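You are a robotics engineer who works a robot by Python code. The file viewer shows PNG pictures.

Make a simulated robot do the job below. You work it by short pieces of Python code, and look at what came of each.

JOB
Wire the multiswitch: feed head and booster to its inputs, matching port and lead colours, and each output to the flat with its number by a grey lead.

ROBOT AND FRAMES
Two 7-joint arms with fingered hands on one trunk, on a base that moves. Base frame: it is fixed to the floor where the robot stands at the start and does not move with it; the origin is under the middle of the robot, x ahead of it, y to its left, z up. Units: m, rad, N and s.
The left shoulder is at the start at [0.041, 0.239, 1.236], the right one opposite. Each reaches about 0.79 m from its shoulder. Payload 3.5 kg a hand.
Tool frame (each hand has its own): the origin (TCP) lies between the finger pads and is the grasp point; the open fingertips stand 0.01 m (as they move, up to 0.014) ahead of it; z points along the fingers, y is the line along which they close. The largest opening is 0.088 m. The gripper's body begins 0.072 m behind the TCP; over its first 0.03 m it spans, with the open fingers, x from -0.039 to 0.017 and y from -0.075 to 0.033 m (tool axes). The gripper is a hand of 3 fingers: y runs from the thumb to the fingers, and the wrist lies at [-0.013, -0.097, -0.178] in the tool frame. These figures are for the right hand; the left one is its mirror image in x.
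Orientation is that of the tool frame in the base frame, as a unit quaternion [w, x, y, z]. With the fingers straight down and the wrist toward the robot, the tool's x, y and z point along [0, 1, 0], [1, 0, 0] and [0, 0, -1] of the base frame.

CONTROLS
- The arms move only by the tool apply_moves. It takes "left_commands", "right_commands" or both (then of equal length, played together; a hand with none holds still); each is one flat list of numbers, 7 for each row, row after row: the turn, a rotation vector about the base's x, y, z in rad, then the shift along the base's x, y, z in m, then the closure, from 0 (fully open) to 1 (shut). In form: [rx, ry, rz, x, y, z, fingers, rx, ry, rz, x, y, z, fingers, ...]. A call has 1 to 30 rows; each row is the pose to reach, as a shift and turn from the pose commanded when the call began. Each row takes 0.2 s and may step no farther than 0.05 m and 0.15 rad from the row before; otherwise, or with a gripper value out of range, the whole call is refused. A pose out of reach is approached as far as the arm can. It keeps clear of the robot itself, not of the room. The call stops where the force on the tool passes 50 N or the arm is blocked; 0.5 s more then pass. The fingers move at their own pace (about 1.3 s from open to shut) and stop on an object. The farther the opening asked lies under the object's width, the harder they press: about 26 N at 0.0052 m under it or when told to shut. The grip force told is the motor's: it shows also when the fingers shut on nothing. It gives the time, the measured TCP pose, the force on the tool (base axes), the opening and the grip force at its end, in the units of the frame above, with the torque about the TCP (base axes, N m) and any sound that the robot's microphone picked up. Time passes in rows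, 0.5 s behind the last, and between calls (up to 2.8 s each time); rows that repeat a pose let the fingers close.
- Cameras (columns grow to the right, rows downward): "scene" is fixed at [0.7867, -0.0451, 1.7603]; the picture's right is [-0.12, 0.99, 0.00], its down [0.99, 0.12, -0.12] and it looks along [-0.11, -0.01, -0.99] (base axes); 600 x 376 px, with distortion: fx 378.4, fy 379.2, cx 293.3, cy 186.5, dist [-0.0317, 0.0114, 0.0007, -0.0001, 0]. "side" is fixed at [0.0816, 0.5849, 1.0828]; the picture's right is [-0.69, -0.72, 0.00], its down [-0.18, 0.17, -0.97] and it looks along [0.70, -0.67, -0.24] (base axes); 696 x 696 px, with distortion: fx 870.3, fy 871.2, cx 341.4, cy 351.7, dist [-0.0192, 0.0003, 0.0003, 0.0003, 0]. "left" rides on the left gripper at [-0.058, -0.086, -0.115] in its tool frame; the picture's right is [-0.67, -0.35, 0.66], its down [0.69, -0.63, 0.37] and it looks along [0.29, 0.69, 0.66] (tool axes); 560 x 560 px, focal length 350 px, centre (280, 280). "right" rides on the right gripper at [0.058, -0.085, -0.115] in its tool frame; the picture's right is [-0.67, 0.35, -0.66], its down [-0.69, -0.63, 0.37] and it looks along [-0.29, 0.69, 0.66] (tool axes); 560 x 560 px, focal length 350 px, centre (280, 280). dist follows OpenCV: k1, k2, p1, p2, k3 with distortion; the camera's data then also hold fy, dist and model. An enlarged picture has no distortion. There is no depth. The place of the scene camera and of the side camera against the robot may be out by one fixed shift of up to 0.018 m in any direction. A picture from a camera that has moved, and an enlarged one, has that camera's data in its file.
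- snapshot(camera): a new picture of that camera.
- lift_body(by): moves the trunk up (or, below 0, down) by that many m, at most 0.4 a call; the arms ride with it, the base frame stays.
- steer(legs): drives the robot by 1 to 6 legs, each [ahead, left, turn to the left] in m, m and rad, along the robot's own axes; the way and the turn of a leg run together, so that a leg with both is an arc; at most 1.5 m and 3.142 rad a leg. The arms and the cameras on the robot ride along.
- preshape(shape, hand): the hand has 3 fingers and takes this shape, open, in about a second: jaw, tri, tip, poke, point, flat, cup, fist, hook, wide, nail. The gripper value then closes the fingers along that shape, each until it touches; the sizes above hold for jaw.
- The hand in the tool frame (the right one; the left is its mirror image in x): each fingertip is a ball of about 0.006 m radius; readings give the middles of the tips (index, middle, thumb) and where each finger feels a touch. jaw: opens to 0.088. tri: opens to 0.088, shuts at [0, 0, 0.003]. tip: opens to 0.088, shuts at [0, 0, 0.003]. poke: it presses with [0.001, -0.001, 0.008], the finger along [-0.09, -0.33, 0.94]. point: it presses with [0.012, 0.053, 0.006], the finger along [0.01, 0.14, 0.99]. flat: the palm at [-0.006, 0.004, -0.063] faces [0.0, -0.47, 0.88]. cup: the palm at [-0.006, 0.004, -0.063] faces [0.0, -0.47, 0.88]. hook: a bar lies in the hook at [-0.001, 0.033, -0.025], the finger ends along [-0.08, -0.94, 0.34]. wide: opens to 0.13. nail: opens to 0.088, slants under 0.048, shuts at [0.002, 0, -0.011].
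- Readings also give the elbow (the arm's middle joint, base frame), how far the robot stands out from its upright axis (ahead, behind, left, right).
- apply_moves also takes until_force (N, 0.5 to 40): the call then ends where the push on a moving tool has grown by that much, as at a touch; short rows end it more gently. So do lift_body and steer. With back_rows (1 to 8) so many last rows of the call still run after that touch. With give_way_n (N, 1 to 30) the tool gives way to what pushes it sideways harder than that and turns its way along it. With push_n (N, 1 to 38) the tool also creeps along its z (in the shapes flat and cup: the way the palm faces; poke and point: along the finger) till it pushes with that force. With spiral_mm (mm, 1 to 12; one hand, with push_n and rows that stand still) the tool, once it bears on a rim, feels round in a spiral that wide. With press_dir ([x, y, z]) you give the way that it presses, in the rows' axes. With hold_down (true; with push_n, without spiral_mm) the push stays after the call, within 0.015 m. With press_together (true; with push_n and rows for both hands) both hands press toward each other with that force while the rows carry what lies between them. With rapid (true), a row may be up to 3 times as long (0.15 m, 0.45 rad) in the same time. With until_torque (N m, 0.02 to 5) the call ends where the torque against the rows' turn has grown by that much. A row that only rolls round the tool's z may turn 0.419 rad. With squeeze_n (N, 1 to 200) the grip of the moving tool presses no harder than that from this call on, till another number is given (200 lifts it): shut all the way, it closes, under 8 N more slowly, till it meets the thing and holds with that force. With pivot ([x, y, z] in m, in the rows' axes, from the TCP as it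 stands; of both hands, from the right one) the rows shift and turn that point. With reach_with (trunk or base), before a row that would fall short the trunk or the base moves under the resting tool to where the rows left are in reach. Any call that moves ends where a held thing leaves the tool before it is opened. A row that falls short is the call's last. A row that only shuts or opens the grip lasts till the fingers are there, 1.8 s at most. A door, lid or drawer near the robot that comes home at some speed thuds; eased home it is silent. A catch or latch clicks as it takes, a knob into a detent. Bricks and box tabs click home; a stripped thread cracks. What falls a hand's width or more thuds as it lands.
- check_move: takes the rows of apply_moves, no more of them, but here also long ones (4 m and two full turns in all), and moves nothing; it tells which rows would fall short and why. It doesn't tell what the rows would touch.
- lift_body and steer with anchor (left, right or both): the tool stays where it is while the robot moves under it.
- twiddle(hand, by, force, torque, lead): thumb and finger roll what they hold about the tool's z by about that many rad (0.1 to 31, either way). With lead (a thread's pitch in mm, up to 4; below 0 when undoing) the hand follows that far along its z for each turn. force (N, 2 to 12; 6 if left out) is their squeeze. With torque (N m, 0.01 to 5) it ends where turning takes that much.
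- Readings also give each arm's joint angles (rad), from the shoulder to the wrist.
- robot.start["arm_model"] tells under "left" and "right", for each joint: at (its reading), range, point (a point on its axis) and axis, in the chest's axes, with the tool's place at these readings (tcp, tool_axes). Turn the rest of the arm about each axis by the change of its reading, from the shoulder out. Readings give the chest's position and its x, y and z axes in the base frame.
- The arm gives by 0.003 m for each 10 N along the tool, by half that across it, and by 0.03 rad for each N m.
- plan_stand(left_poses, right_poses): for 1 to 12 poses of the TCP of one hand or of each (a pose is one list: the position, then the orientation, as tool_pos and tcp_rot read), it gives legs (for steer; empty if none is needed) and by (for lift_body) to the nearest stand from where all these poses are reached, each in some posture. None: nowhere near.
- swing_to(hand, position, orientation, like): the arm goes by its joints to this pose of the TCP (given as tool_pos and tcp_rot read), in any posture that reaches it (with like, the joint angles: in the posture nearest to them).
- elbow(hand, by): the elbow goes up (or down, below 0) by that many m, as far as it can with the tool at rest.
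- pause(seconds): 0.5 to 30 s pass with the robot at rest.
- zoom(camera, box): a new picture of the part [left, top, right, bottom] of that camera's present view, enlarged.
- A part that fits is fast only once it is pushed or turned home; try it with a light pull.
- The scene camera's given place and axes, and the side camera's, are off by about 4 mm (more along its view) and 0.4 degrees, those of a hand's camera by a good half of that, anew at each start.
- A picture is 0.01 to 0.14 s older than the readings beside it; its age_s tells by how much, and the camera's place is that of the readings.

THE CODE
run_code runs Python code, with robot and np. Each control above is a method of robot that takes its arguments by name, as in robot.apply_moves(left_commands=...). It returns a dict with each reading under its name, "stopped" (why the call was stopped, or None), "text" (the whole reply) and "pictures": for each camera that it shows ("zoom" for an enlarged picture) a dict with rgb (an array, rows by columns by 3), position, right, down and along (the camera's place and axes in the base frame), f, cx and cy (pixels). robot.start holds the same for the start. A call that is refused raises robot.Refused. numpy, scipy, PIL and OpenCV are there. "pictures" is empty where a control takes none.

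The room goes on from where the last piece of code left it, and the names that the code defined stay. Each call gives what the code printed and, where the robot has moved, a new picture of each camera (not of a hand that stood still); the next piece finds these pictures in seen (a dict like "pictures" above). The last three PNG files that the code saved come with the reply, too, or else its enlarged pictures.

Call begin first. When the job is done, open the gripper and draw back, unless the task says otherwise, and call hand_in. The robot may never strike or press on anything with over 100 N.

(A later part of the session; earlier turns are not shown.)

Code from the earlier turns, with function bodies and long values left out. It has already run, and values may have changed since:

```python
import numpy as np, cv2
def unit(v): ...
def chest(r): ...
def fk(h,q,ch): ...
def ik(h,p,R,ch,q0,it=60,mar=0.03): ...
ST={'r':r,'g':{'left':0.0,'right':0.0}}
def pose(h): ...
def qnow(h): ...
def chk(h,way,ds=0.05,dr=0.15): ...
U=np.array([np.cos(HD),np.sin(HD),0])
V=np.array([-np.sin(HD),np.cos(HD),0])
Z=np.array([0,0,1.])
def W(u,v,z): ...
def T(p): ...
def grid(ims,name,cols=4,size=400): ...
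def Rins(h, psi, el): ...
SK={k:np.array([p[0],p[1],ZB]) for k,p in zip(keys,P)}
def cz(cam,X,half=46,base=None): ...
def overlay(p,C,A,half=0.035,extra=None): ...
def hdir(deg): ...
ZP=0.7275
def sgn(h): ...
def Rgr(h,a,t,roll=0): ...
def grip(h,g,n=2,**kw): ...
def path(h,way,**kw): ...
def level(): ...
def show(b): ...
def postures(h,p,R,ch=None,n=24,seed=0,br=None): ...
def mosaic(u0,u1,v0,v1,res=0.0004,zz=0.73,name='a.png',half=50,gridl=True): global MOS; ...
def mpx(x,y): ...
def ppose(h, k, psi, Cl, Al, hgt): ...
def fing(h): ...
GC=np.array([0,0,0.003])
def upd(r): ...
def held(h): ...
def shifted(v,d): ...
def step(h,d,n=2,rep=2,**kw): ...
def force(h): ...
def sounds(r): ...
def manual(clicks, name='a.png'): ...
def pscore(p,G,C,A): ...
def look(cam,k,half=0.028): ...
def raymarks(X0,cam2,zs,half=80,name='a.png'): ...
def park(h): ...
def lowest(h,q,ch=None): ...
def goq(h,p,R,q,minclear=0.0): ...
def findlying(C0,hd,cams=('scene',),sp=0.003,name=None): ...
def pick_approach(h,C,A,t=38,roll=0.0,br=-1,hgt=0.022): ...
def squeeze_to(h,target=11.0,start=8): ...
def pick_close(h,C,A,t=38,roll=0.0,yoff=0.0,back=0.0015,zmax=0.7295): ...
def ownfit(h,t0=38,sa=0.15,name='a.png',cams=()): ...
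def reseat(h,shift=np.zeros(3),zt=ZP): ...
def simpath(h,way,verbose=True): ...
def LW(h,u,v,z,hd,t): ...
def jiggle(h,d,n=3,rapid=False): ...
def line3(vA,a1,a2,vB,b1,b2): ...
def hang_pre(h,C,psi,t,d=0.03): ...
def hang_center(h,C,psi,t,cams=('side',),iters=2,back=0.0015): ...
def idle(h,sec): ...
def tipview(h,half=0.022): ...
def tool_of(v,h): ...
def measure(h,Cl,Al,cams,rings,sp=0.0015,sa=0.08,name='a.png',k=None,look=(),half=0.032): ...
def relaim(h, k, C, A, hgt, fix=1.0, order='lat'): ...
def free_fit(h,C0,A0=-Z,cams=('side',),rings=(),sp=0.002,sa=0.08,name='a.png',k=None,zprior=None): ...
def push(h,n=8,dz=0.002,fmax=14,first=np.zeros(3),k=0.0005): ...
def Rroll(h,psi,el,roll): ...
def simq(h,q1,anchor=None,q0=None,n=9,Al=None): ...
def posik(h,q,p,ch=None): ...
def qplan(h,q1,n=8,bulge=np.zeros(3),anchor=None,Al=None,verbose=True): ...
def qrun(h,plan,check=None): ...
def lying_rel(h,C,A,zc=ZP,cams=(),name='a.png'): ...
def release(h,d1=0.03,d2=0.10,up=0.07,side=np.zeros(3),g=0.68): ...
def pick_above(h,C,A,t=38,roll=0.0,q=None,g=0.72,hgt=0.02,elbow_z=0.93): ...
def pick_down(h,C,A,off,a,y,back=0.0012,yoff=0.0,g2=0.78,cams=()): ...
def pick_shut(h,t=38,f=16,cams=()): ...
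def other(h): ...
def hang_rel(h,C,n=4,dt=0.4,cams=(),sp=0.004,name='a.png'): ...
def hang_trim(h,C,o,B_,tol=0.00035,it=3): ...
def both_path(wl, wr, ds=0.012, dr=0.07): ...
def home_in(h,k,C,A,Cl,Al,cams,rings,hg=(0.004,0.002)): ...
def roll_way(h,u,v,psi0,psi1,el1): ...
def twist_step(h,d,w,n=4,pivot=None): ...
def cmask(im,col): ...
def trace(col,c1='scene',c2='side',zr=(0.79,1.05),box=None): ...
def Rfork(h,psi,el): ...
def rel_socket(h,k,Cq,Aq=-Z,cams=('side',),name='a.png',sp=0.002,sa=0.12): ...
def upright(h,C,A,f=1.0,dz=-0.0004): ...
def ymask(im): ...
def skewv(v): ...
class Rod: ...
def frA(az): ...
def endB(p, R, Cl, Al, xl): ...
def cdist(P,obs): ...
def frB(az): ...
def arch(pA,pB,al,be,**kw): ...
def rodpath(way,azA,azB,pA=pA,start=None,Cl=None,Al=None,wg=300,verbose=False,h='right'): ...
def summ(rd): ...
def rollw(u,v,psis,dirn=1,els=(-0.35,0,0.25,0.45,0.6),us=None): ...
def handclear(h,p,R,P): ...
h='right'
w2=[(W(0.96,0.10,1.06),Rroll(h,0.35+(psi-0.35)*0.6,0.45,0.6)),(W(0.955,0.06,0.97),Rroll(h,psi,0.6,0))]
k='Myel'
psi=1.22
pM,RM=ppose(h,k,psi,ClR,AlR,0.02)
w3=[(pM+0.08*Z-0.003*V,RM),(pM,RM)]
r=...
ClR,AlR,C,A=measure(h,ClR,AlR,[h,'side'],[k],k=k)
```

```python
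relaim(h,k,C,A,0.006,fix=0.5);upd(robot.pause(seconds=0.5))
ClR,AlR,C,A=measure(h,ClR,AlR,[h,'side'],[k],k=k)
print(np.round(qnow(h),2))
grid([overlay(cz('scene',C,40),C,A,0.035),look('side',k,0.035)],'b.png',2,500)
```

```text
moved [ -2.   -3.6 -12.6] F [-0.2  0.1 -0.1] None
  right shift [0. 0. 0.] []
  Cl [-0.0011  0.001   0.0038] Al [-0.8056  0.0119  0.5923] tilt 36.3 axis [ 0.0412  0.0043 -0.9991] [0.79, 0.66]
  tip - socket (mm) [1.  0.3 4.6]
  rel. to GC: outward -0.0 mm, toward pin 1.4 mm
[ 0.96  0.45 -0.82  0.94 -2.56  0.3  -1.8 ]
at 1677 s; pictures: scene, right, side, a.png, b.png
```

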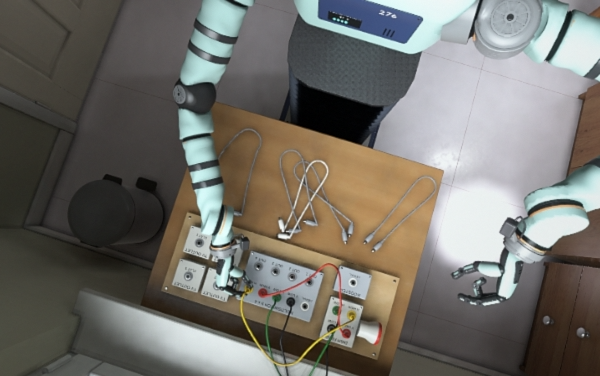

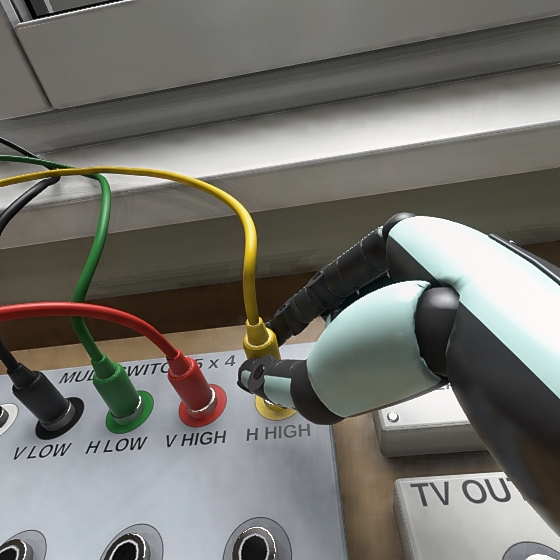

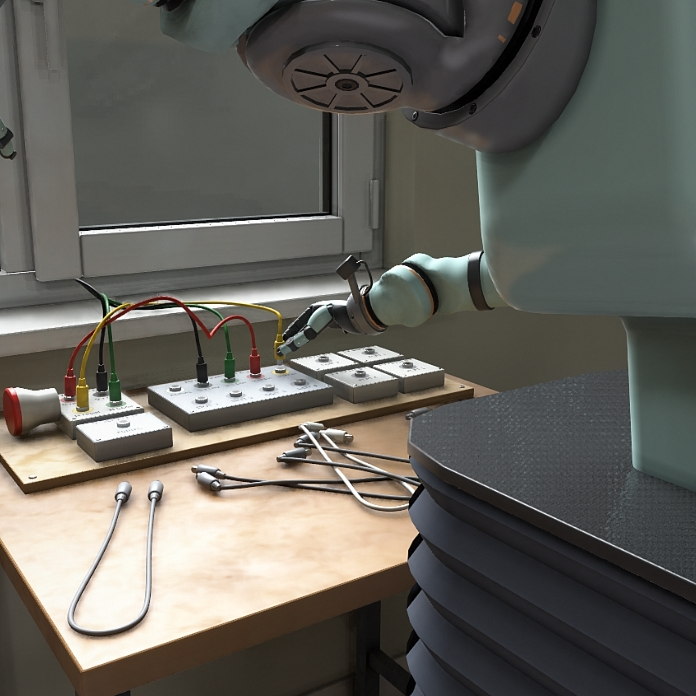

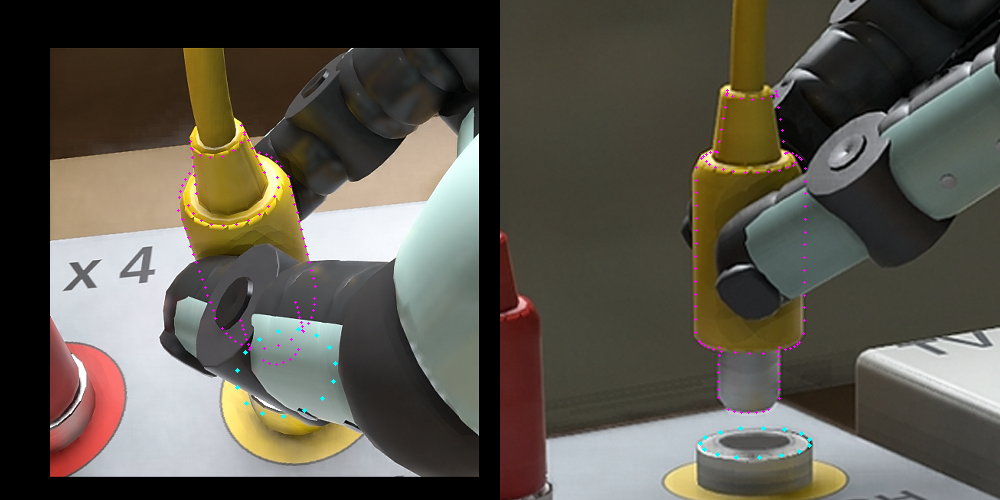

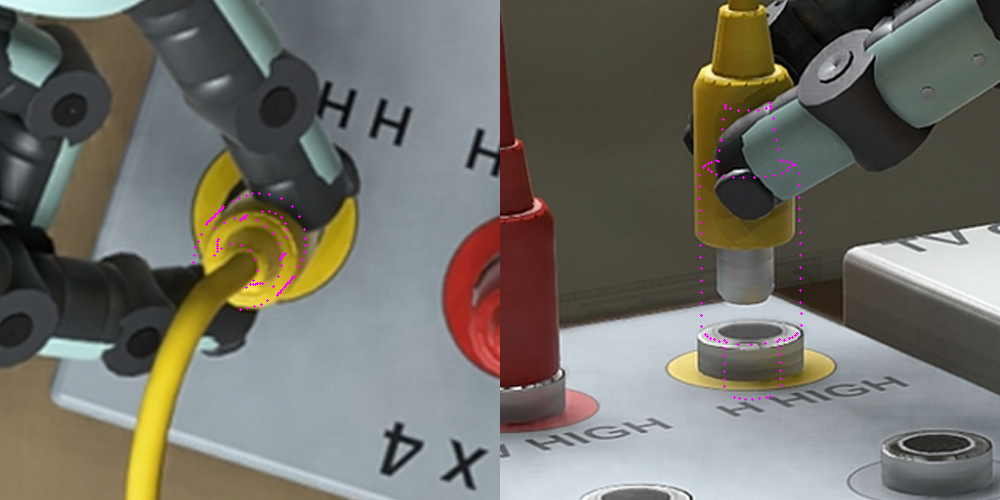

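```python
relaim(h,k,C,A,0.001,fix=0.6);upd(robot.pause(seconds=0.5))
ClR,AlR,C,A=measure(h,ClR,AlR,[h,'side'],[k],k=k,sp=0.0008,sa=0.04)
e=np.r_[SK[k][:2],0]-(C+0.021*A)*[1,1,0]
step(h,0.7*e-0.003*Z);print(np.round(force(h),1))
ClR,AlR,C,A=measure(h,ClR,AlR,[h,'side'],[k],k=k,sp=0.0008,sa=0.04)
```

```text
moved [-0.4 -0.3 -3.5] F [ 0.1  0.2 -0.6] None
  right shift [0. 0. 0.] []
  Cl [-0.0006  0.0001  0.0027] Al [-0.8075  0.0007  0.5898] tilt 36.1 axis [ 0.0045  0.007  -1.    ] [0.75, 0.66]
  tip - socket (mm) [-2.   0.2  2.6]
  rel. to GC: outward -0.6 mm, toward pin 0.3 mm
[ 0.6 -0.   0.6]
  right shift [0. 0. 0.] []
  Cl [-0.0014  0.0003  0.0038] Al [-0.8031 -0.0129  0.5957] tilt 36.6 axis [-0.005   0.0174 -0.9998] [0.78, 0.7]
  tip - socket (mm) [-0.4  0.5 -0.3]
  rel. to GC: outward -0.2 mm, toward pin 1.6 mm
at 1679 s; pictures: scene, right, side, a.png
```

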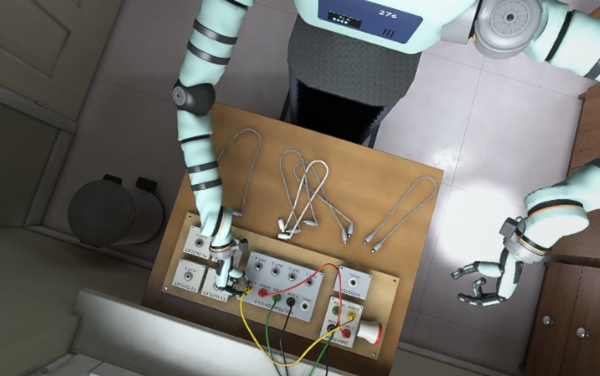

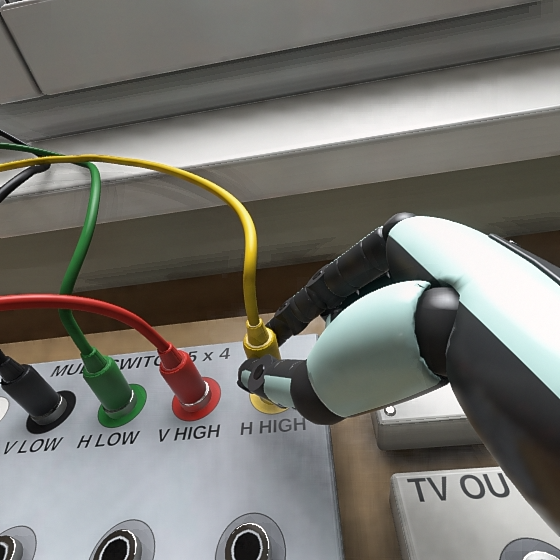

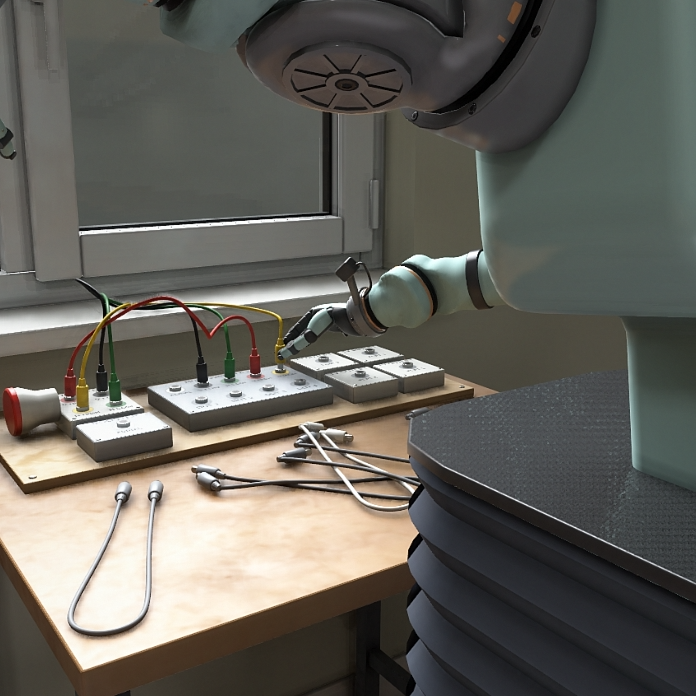

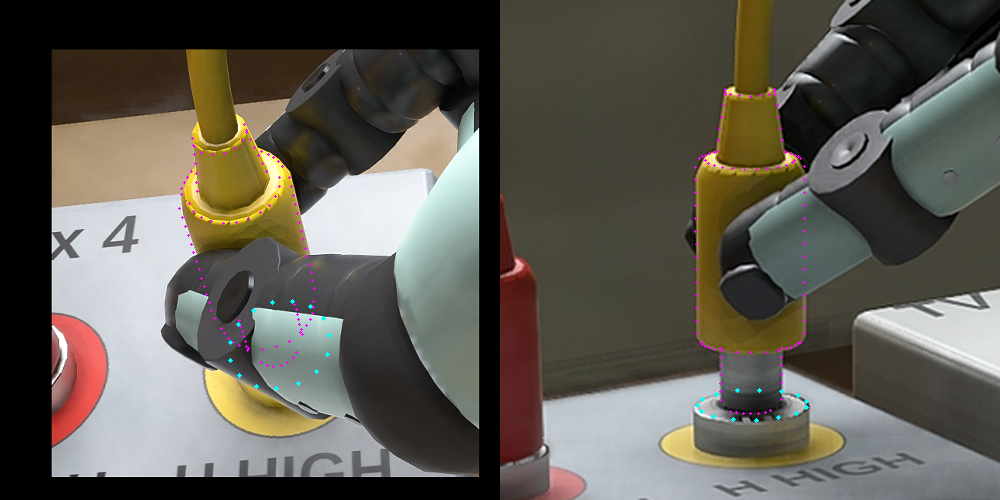

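```python
grip(h,1.0,2,squeeze_n=14)
def push2(h,n=9,dz=0.0016,fmax=16,first=np.zeros(3),maxd=0.0115):
    z0=pose(h)[0][2];lat=np.array(first,float)
    for i in range(n):
        r=step(h,-dz*Z+lat,n=2,rep=2);F=np.array(force(h));s=sounds(r);d=pose(h)[0][2]-z0
        print('  %d dz %.1f F %s w %.4f f %.1f %s %s'%(i,d*1000,np.round(F,1),r[h+'_gripper_width'],r[h+'_finger_force'],s,r['stopped'] or ''))
        if s and 'snap' in str(s): return True
        if F[2]>fmax or r['stopped'] or d<-maxd: return False
        lat=np.zeros(3)
    return False
ok=push2(h,10,first=0.0002*U-0.0002*V);print(ok)
grid([look('side',k),look('scene',k)],'a.png',2,500)
```

```text
0 dz -2.0 F [ 0.  -0.3  0.2] w 0.0078 f 13.7 [] 
  1 dz -1.8 F [-0.9 -0.1  0.6] w 0.0078 f 14.3 [] 
  2 dz -2.3 F [-0.6 -0.1  1.7] w 0.0078 f 14.0 [] 
  3 dz -4.6 F [ 1.5 -0.9  4.1] w 0.0079 f 14.0 [] 
  4 dz -5.1 F [ 3.  -1.5  4.2] w 0.0080 f 14.2 [] 
  5 dz -5.2 F [ 2.2 -1.2  7.7] w 0.0069 f 13.7 [] 
  6 dz -7.5 F [ 1.2 -0.   9.6] w 0.0071 f 14.2 [] 
  7 dz -7.7 F [ 1.6 -1.1 10.9] w 0.0078 f 14.1 [] 
  8 dz -8.4 F [ 0.8 -0.2 11.7] w 0.0079 f 13.8 [] 
  9 dz -10.1 F [-0.5  0.1 10.3] w 0.0084 f 14.2 ['heard: snap'] 
True
at 1689 s; pictures: scene, right, side, a.png
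```

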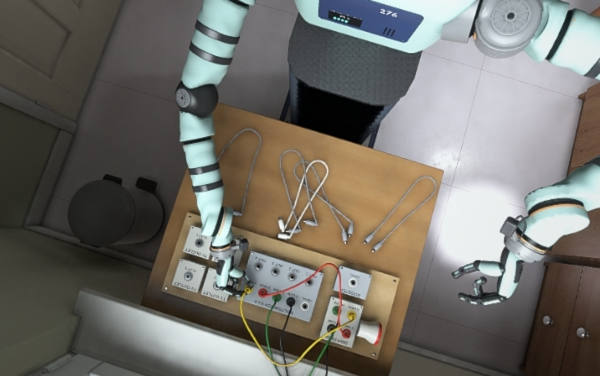

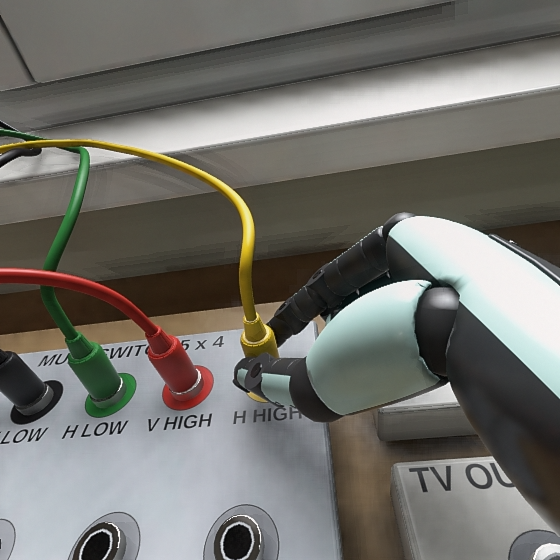

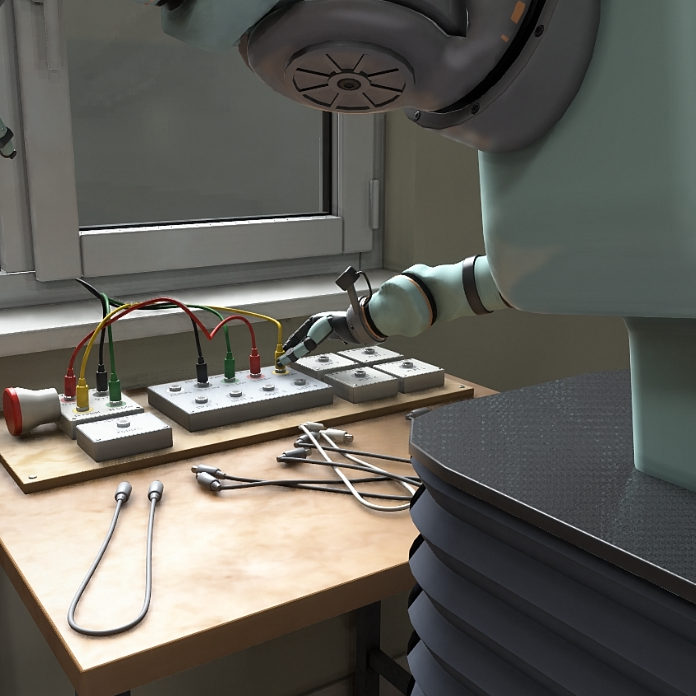

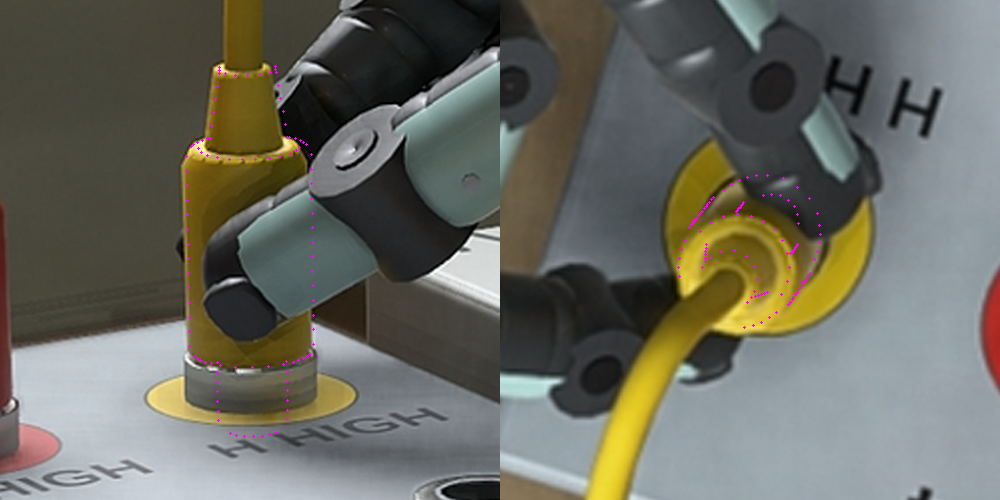

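```python
h='right'
step(h,0.003*Z,rep=1);grip(h,0.72,4);fing(h)
p,R=pose(h)
r=path(h,[(p-0.03*R[:,2]+0.003*Z,R),(p-0.09*R[:,2]+0.02*Z,R)],ds=0.01,until_force=3);print(np.round(force(h),1))
r=path(h,[(W(0.85,-0.14,0.97),Rins(h,1.2,0.6))],ds=0.025);print(np.round(qnow(h),2))
pr,Rr=W(0.78,-0.20,0.98),Rgr(h,hdir(10),np.radians(45))
ps=postures(h,pr,Rr,br=-1);print(show(ps[0]));simq(h,ps[0][1])
```

```text
t 1692.5 w 0.0259 f 0.0 tips [[-0.0007, 0.0177, 0.0031], [0.0, -0.0186, 0.0025]] touch None F [-0.2, 0.16, 0.23]
off by 0.005 0.0
[-0.1 -0.6 -1. ]
off by 0.0056 0.005
[ 0.79  1.28 -0.68  1.79 -2.23  0.54 -1.74]
0.03 q=[ 0.55  0.77  0.23  1.78  2.04 -1.81 -1.08] elbow=[ 0.45 -0.33  0.95]
  0.00 [ 0.85 -0.14  0.98] fingers [ 0.3   0.77 -0.56] tail [-0.05 -0.11  0.99] dist 0.000 clear 0.17
  0.12 [ 0.85 -0.1   1.07] fingers [ 0.28  0.96 -0.01] tail [-0.04 -0.67  0.74] dist 0.000 clear 0.26
  0.25 [ 0.86 -0.13  1.16] fingers [0.33 0.78 0.54] tail [-0.07 -0.97  0.22] dist 0.000 clear 0.29
  0.38 [ 0.88 -0.2   1.2 ] fingers [0.46 0.31 0.83] tail [-0.19 -0.92 -0.35] dist 0.000 clear 0.29
  0.50 [ 0.89 -0.28  1.18] fingers [ 0.63 -0.21  0.75] tail [-0.38 -0.58 -0.72] dist 0.000 clear 0.31
  0.62 [ 0.9  -0.32  1.11] fingers [ 0.76 -0.53  0.36] tail [-0.62 -0.17 -0.77] dist 0.000 clear 0.32
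  0.75 [ 0.88 -0.31  1.03] fingers [ 0.83 -0.55 -0.14] tail [-0.83  0.08 -0.55] dist 0.000 clear 0.30
  0.88 [ 0.84 -0.26  0.99] fingers [ 0.8  -0.28 -0.53] tail [-0.97  0.06 -0.25] dist 0.000 clear 0.29
  1.00 [ 0.78 -0.2   0.98] fingers [ 0.7   0.12 -0.71] tail [-0.98 -0.17 -0.06] dist 0.000 clear 0.22
at 1699 s; pictures: scene, right, side
```

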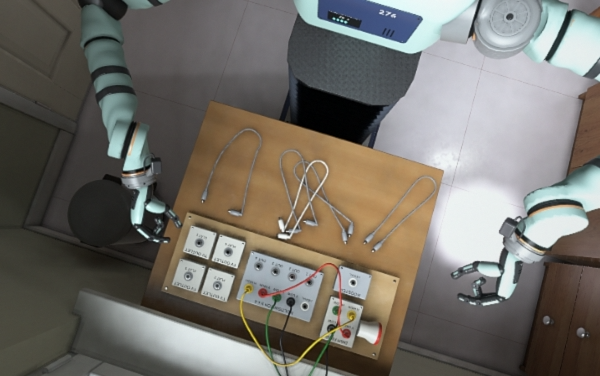

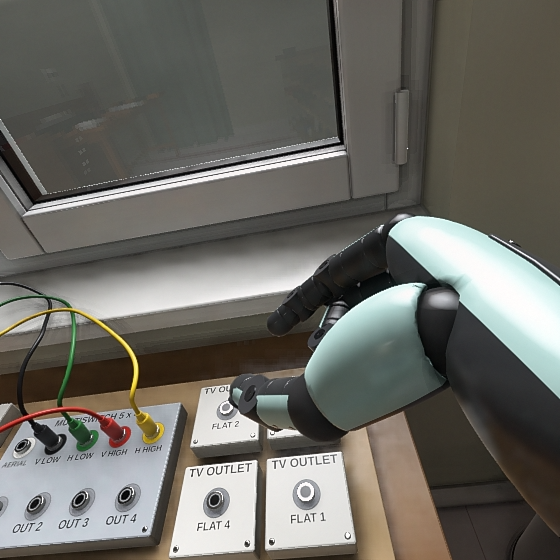

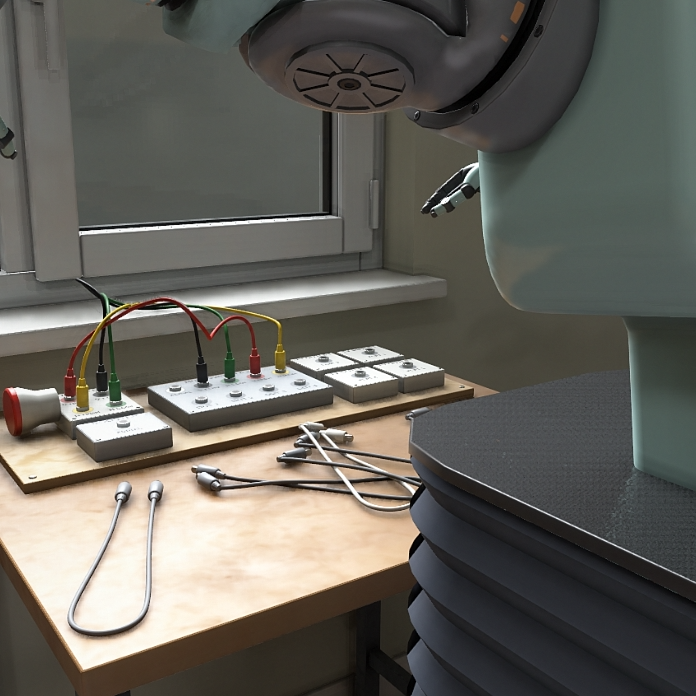

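```python
mosaic(0.52,1.10,-0.22,0.44,0.00055,name='a.png')
redP=trace('red')
```

```text
[0.969 0.292 0.825] 8 u range [0.962 0.979]
[0.971 0.284 0.833] 21 u range [0.962 0.979]
[0.949 0.259 0.855] 3 u range [0.947 0.952]
[0.885 0.242 0.884] 12 u range [0.88  0.889]
[0.828 0.218 0.884] 3 u range [0.826 0.83 ]
[0.824 0.2   0.861] 7 u range [0.823 0.829]
[0.845 0.181 0.846] 3 u range [0.836 0.848]
[0.876 0.164 0.84 ] 5 u range [0.873 0.879]
[0.942 0.077 0.82 ] 14 u range [0.937 0.948]
[0.951 0.068 0.791] 5 u range [0.948 0.954]
at 1699 s; pictures: a.png
```

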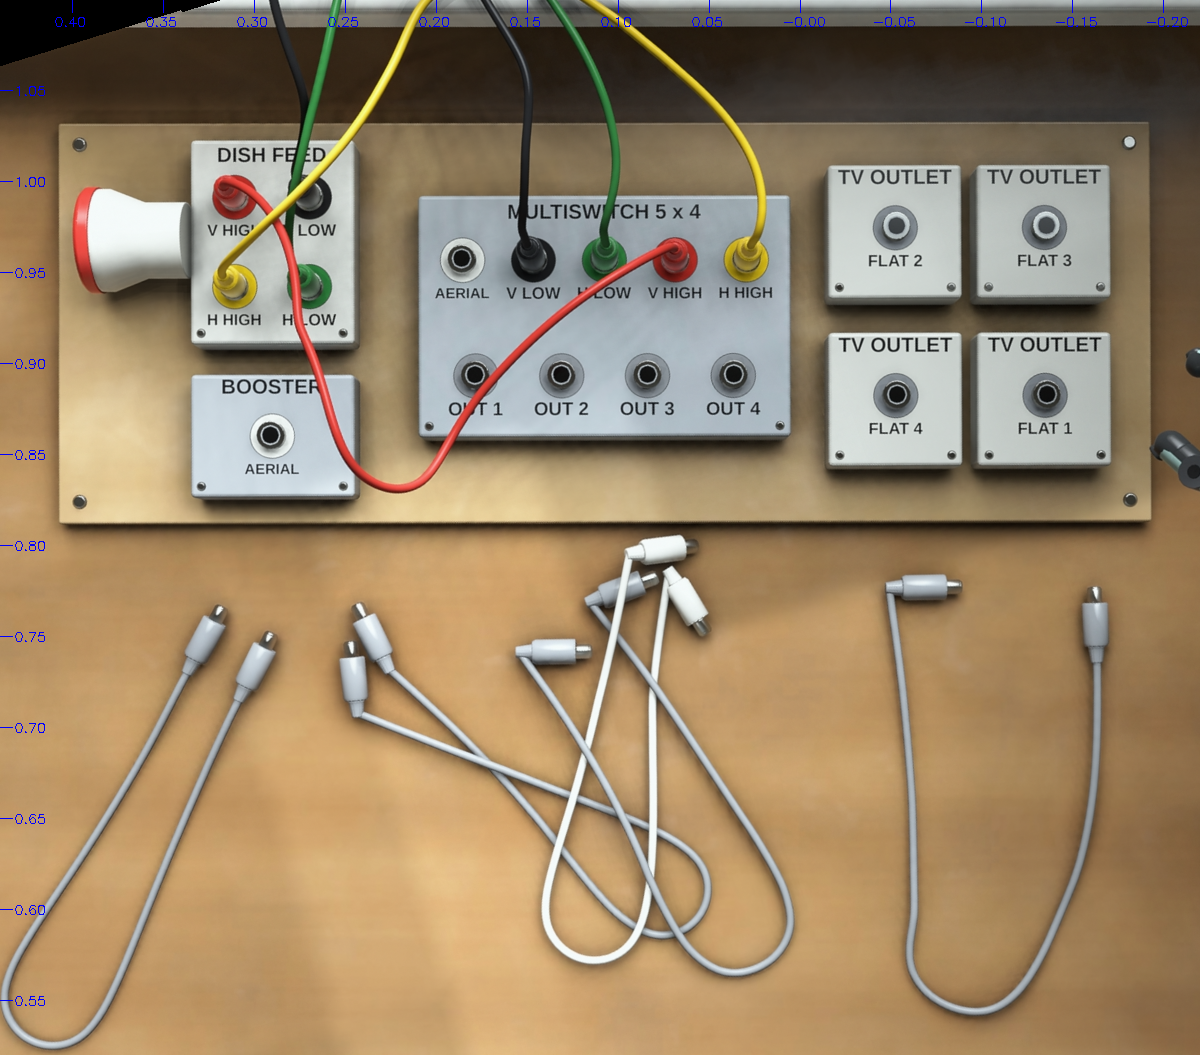

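```python
import inspect
src=inspect.getsource(postures).replace('rng.uniform(-1,2.7)','rng.uniform(-2.7,2.7)').replace('rng.uniform(-1.6,0.5)','rng.uniform(-2.2,0.5)').replace('def postures','def postures2');exec(src)
def Alt(h,t): t=np.radians(t);return np.array([sgn(h)*np.cos(t),0,np.sin(t)])
print('level',level())
for psi in(0.0,0.3,0.6,0.9,1.2):
    p,R=ppose('right','Bwht',psi,GC,Alt('right',38),-0.009)
    for br in(-1,1):
        ps=postures2('right',p,R,br=br,n=20);print('R Bwht',psi,br,show(ps[0]) if ps else None)
for psi in(0.1,-0.2,-0.4,-0.6):
    p,R=ppose('left','Mwht',psi,GC,Alt('left',58),-0.009)
    for br in(-1,1):
        ps=postures2('left',p,R,br=br,n=20);print('L Mwht',psi,br,show(ps[0]) if ps else None)
for psi in(-0.2,0.1,0.3):
    p,R=ppose('right','Mwht',psi,GC,Alt('right',45),-0.009)
    for br in(-1,1):
        ps=postures2('right',p,R,br=br,n=20);print('R Mwht',psi,br,show(ps[0]) if ps else None)
```

```text
level -0.0959000000000001
R Bwht 0.0 -1 None
R Bwht 0.0 1 None
R Bwht 0.3 -1 None
R Bwht 0.3 1 None
R Bwht 0.6 -1 None
R Bwht 0.6 1 None
R Bwht 0.9 -1 1.47 q=[ 1.03 -0.31 -0.66  0.59 -0.42 -0.9   2.67] elbow=[0.51 0.02 0.96]
R Bwht 0.9 1 1.26 q=[ 1.17 -0.21 -1.11  0.6   2.6   0.99 -0.76] elbow=[0.53 0.01 0.97]
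R Bwht 1.2 -1 0.39 q=[ 1.1  -0.07 -1.05  0.76  0.01 -0.67  2.49] elbow=[ 0.54 -0.04  0.96]
R Bwht 1.2 1 1.49 q=[ 0.9  -0.3  -0.34  0.75  2.57  0.56 -1.57] elbow=[0.5  0.   0.93]
L Mwht 0.1 -1 None
L Mwht 0.1 1 None
L Mwht -0.2 -1 None
L Mwht -0.2 1 None
L Mwht -0.4 -1 0.38 q=[ 1.21  0.02 -0.66  0.52  0.23 -1.33  2.59] elbow=[0.58 0.27 1.  ]
L Mwht -0.4 1 0.44 q=[ 1.16 -0.08 -0.26  0.52  2.28  1.28 -1.4 ] elbow=[0.57 0.26 0.99]
L Mwht -0.6 -1 0.04 q=[ 1.12  0.15 -0.75  0.75  0.33 -1.26  2.41] elbow=[0.57 0.32 0.98]
L Mwht -0.6 1 0.33 q=[ 1.04 -0.02 -0.27  0.75  2.41  1.2  -1.63] elbow=[0.55 0.29 0.96]
R Mwht -0.2 -1 None
R Mwht -0.2 1 None
R Mwht 0.1 -1 None
R Mwht 0.1 1 None
R Mwht 0.3 -1 None
R Mwht 0.3 1 None
at 1699 s; pictures: none, as the robot has not moved
```

```python
h='right'
C,A,vw=findlying(mpx(688,602),-150)
grid([overlay(vw[0],C,A,0.05)],'a.png',1,600)
for t in(10,22):
    Rg=Rgr(h,A,np.radians(t));ps=postures2(h,C-Rg@GC+0.02*Z,Rg,n=30)
    for b_ in ps[:3]: print(t,show(b_))
    Rg=Rgr(h,hdir(-80),np.radians(t));ps=postures2(h,W(0.779,0,0.74),Rg,n=30)
    for b_ in ps[:3]: print('  -80',t,show(b_))
```

```text
lying [0.7694 0.0621 0.7274] -148.8 [0.7]
10 0.58 q=[ 1.77  0.04 -2.23  0.98 -1.9   1.56 -1.33] elbow=[ 0.6  -0.02  1.12]
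10 0.63 q=[ 0.96 -0.11 -0.55  0.97  1.94  2.45 -2.47] elbow=[ 0.52 -0.04  0.94]
10 0.68 q=[ 1.51  0.16 -1.71  0.98 -2.64  1.97 -1.57] elbow=[ 0.61 -0.07  1.06]
  -80 10 0.01 q=[ 0.71  0.45 -0.78  1.63  0.61 -1.57  1.2 ] elbow=[ 0.49 -0.22  0.91]
  -80 10 0.01 q=[ 0.75  0.49 -0.84  1.63  0.64 -1.55  1.26] elbow=[ 0.5  -0.23  0.92]
  -80 10 0.01 q=[ 0.76  0.49 -0.85  1.63  0.64 -1.55  1.27] elbow=[ 0.5  -0.23  0.92]
22 0.56 q=[ 1.48 -0.06 -1.7   0.52  1.91 -2.08  2.57] elbow=[ 0.58 -0.01  1.04]
22 0.56 q=[ 1.43 -0.05 -1.53  0.53  1.76 -2.15  2.59] elbow=[ 0.58 -0.01  1.03]
22 0.57 q=[ 1.51 -0.06 -1.79  0.52  1.98 -2.04  2.56] elbow=[ 0.58 -0.01  1.05]
  -80 22 0.01 q=[ 0.78  0.41 -0.9   1.57  0.55 -1.74  1.28] elbow=[ 0.51 -0.2   0.91]
  -80 22 0.01 q=[ 0.73  0.36 -0.82  1.57  0.49 -1.74  1.21] elbow=[ 0.5  -0.19  0.9 ]
  -80 22 0.01 q=[ 0.81  0.42 -0.93  1.57  0.58 -1.74  1.32] elbow=[ 0.51 -0.2   0.92]
at 1699 s; pictures: a.png
```

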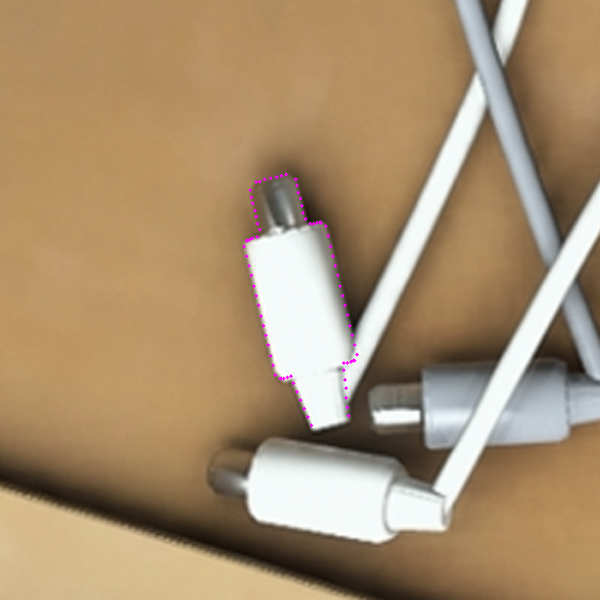

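```python
h='left'
a=unit(A*[1,1,0])
Rg=Rgr(h,-A,np.radians(12));pg=C+0.010*a-Rg@GC
Rg2=Rgr(h,hdir(100),np.radians(12));pg2=W(0.778,-0.008,0.731)
ps=postures2(h,pg+0.04*Z,Rg,br=-1);q0=qnow(h)
b_=min(ps,key=lambda x:x[0]+0.005*np.sum((x[1]-q0)**2)+3*max(0,0.95-x[2][2]));print(show(b_))
q2,e=ik(h,pg2,Rg2,chest(ST['r']),b_[1]);print(np.round(q2,2),e,T(fk(h,q2,chest(ST['r']))[2][3]))
q1,e=ik(h,pg+0.14*Z-0.02*U,Rg,chest(ST['r']),b_[1]);simq(h,q1)
```

```text
0.02 q=[ 1.02  0.36 -1.06  1.49  0.92 -1.16  0.49] elbow=[0.56 0.38 0.96]
[ 1.25 -0.37 -0.87  0.42  0.44 -1.52  1.71] 0.00012373481358664176 [0.5184 0.1649 0.9999]
  0.00 [0.78 0.42 1.06] fingers [ 0.4  -0.61 -0.68] tail [ 0.01 -0.03  1.  ] dist 0.000 clear 0.30
  0.12 [0.79 0.38 1.03] fingers [ 0.29 -0.54 -0.79] tail [ 0.   -0.21  0.98] dist 0.000 clear 0.27
  0.25 [0.8  0.34 0.99] fingers [ 0.2  -0.44 -0.88] tail [-0.05 -0.37  0.93] dist 0.000 clear 0.19
  0.38 [0.81 0.29 0.96] fingers [ 0.14 -0.33 -0.93] tail [-0.13 -0.49  0.86] dist 0.000 clear 0.16
  0.50 [0.8  0.25 0.94] fingers [ 0.1  -0.22 -0.97] tail [-0.24 -0.57  0.79] dist 0.000 clear 0.13
  0.62 [0.8  0.2  0.91] fingers [ 0.09 -0.12 -0.99] tail [-0.37 -0.6   0.71] dist 0.000 clear 0.16
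  0.75 [0.78 0.15 0.89] fingers [ 0.1  -0.02 -0.99] tail [-0.5  -0.59  0.63] dist 0.000 clear 0.14
  0.88 [0.76 0.1  0.88] fingers [ 0.13  0.05 -0.99] tail [-0.63 -0.54  0.55] dist 0.000 clear 0.12
  1.00 [0.74 0.06 0.87] fingers [ 0.18  0.11 -0.98] tail [-0.75 -0.45  0.49] dist 0.000 clear 0.11
at 1699 s; pictures: none, as the robot has not moved
```

```python
h='left'
grip(h,0.77,2)
pm=W(0.70,0.22,0.98);qm=posik(h,(qnow(h)+q1)/2,pm,chest(ST['r']));p_,R_=fk(h,qm,chest(ST['r']))[:2]
goq(h,p_,R_,qm)
goq(h,pg+0.14*Z-0.02*U,Rg,q1)
r=path(h,[(pg+0.07*Z,Rg),(pg+0.02*Z,Rg)],ds=0.015);upd(robot.pause(seconds=0.5));print(np.round(qnow(h),2))
C2,A2,off,a,y=lying_rel(h,C,A)
for hd,tg in((80,(0.775,0.008)),(85,(0.772,0.01))):
    simpath(h,[(W(*tg,0.735),Rgr(h,hdir(hd),np.radians(5)))])
```

```text
[ 0.99  0.35 -1.05  1.48  0.88 -1.13  0.48]
  plug [0.7714 0.0605 0.7276] head -149.0 [0.53] | along -12.4, toward index 2.7, below 23.2 yaw err -0.1
   [0.77 0.01 0.74] [ 0.96 -0.07 -0.87  1.08  0.45 -1.49  1.37] err 0.0 clear -0.022 elbow [0.52 0.26 0.93]
   [0.77 0.01 0.74] [ 0.95 -0.1  -0.85  1.07  0.41 -1.56  1.46] err 0.0 clear -0.022 elbow [0.52 0.26 0.93]
at 1707 s; pictures: scene, left, side, a.png
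```

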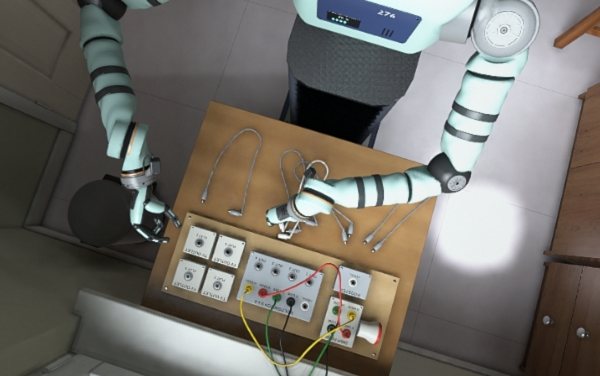

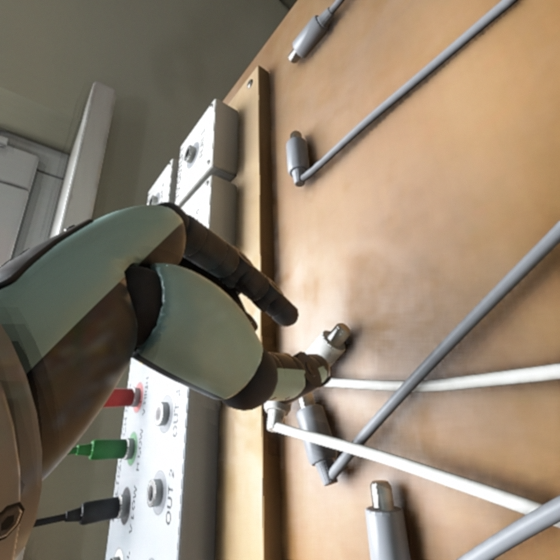

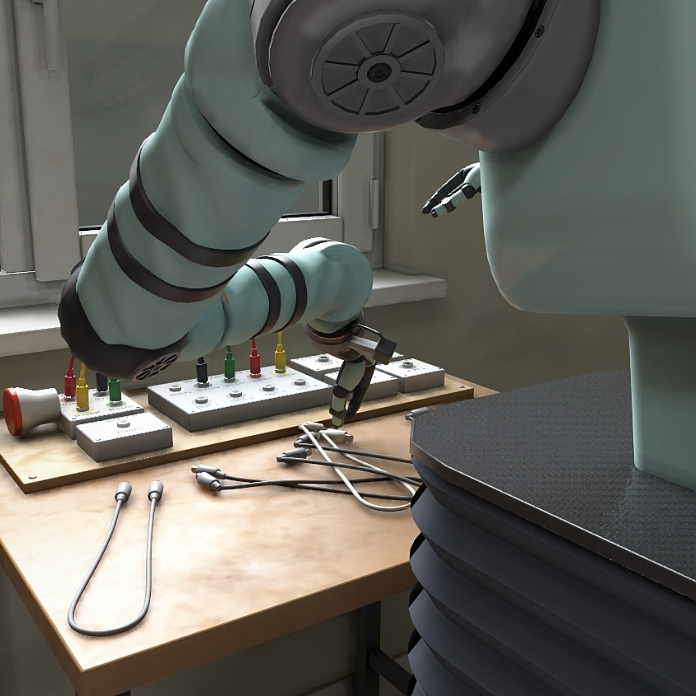

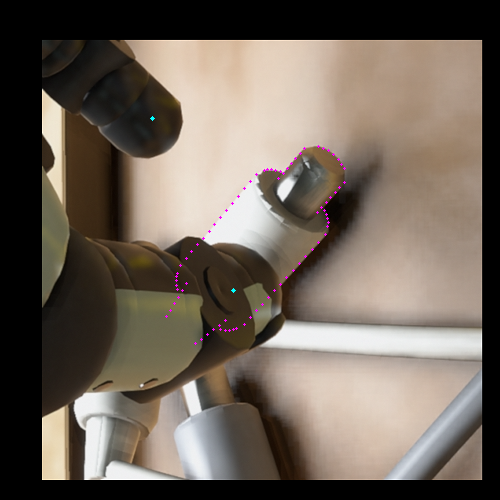

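```python
C3,A3,off,a,y=pick_down(h,C2,A2,off,a,y,back=-0.0095,yoff=-0.0015)
r=grip(h,1.0,6,squeeze_n=6,push_n=2,press_dir=[0,0,-1]);fing(h);held(h)
step(h,0.006*Z,n=3);held(h);fing(h)
C3,A3,off,a,y=lying_rel(h,C3+0.005*Z,A3,zc=ZP+0.005)
```

```text
down: stopped in row 7 (left hand):  None [-1.1 -0.4  1.6]
  plug [0.776  0.0611 0.7275] head -139.5 [0.28] | along -12.2, toward index 3.0, below 1.0 yaw err 9.4
  t 1713.4 w 0.0099 f 6.2 tips [[0.0004, 0.0105, 0.0032], [0.0011, -0.0111, 0.0016]] touch [[-0.0009, 0.0073, 0.0042], None, [0.0, -0.0076, 0.0032]] F [-0.49, 0.51, 2.54]
  t 1714.5 w 0.0094 f 6.5 tips [[0.0004, 0.0105, 0.0032], [0.0011, -0.0111, 0.0016]] touch [[-0.0001, 0.0075, 0.0034], None, [-0.0003, -0.0065, 0.0028]] F [0.34, -0.04, -0.5]
  plug [0.7711 0.0589 0.733 ] head -147.6 [0.45] | along -7.5, toward index 1.2, below 1.5 yaw err 1.2
at 1715 s; pictures: scene, left, side, b.png, a.png
```

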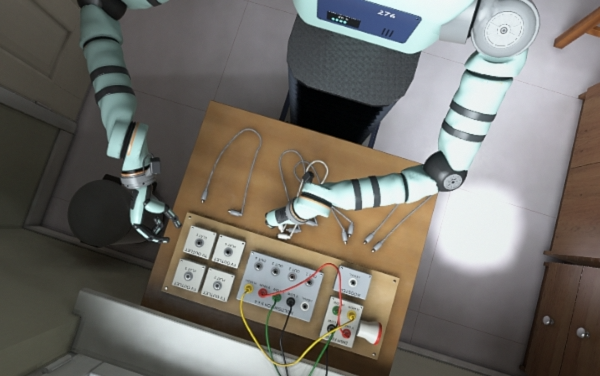

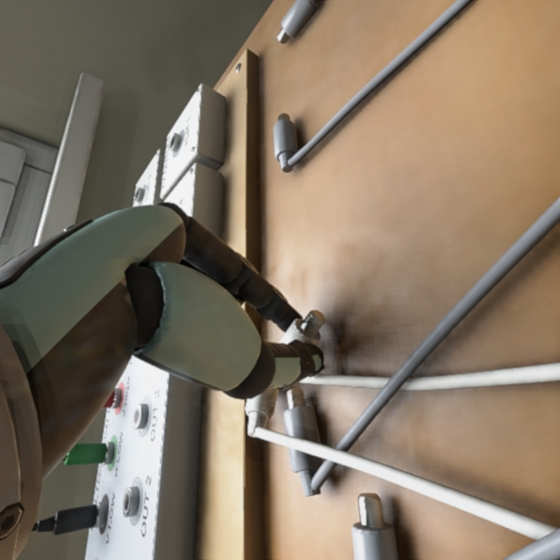

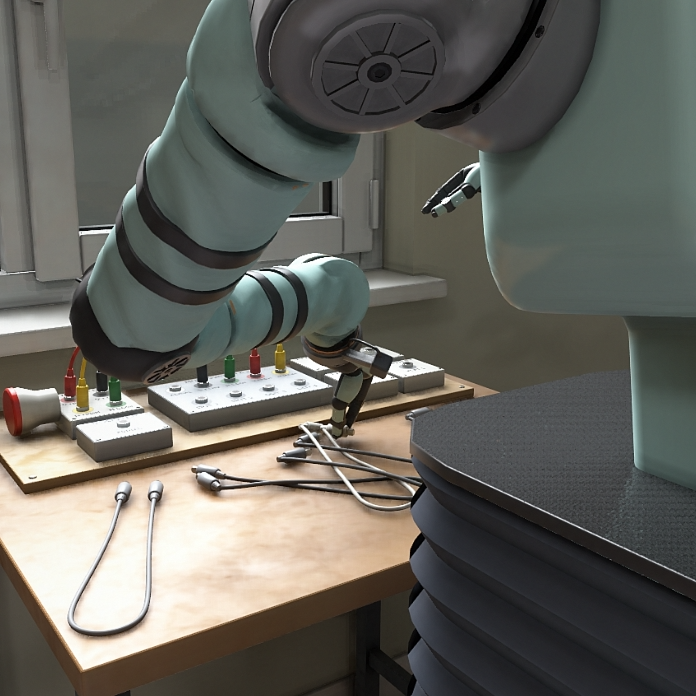

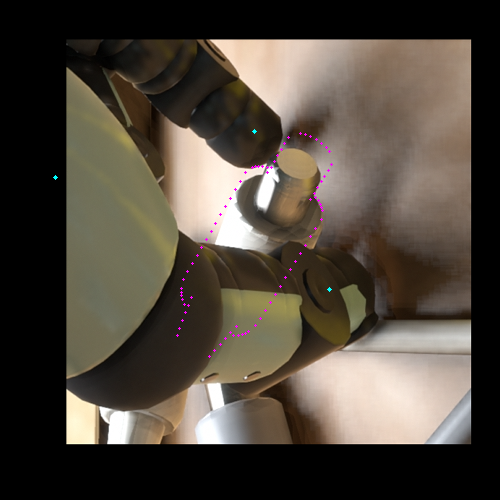

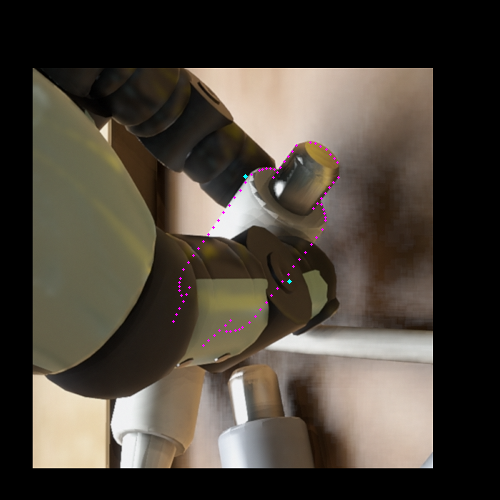

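```python
z0=T(pose(h)[0])[2]
way=[(W(0.762,0.03,z0),Rgr(h,hdir(55),np.radians(12))),(W(0.772,0.0,z0),Rgr(h,hdir(84),np.radians(11)))]
simpath(h,way)
r=path(h,way,ds=0.008,dr=0.08);held(h)
r=step(h,-0.009*Z,n=6,rep=1,until_force=1.5);print(r['stopped'],T(pose(h)[0]))
step(h,0.001*Z,n=1,rep=1);grip(h,0.76,4)
p,R=pose(h)
r=path(h,[(p+0.04*Z,R),(W(0.72,0.10,0.88),Rgr(h,hdir(50),np.radians(12))),(W(0.70,0.24,0.97),Rgr(h,hdir(20),np.radians(12)))],ds=0.02)
ps=postures2(h,W(0.76,0.40,1.04),Rins(h,-1.0,0.8),br=-1);q0=qnow(h)
b_=min(ps,key=lambda x:x[0]+0.02*np.sum((x[1]-q0)**2));print(show(b_));goq(h,W(0.76,0.40,1.04),Rins(h,-1.0,0.8),b_[1])
mosaic(0.52,0.84,-0.12,0.28,0.0004,name='a.png')
```

```text
[0.76 0.03 0.74] [ 0.93  0.12 -0.99  1.31  0.57 -1.36  0.95] err 0.0 clear -0.021 elbow [0.53 0.32 0.92]
   [ 0.77 -0.    0.74] [ 1.01 -0.18 -0.86  0.94  0.38 -1.59  1.44] err 0.0 clear -0.021 elbow [0.52 0.23 0.94]
stopped in row 6 (left hand): the force on the tool changed by as much as was asked; the commanded pose now lies on the row's line, as far along as the tool got [0.7708 0.0005 0.7303]
off by 0.0045 0.008
0.36 q=[ 0.48  0.9   0.18  2.2   1.38 -1.74  1.92] elbow=[0.42 0.57 0.97]
at 1729 s; pictures: scene, left, side, a.png
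```

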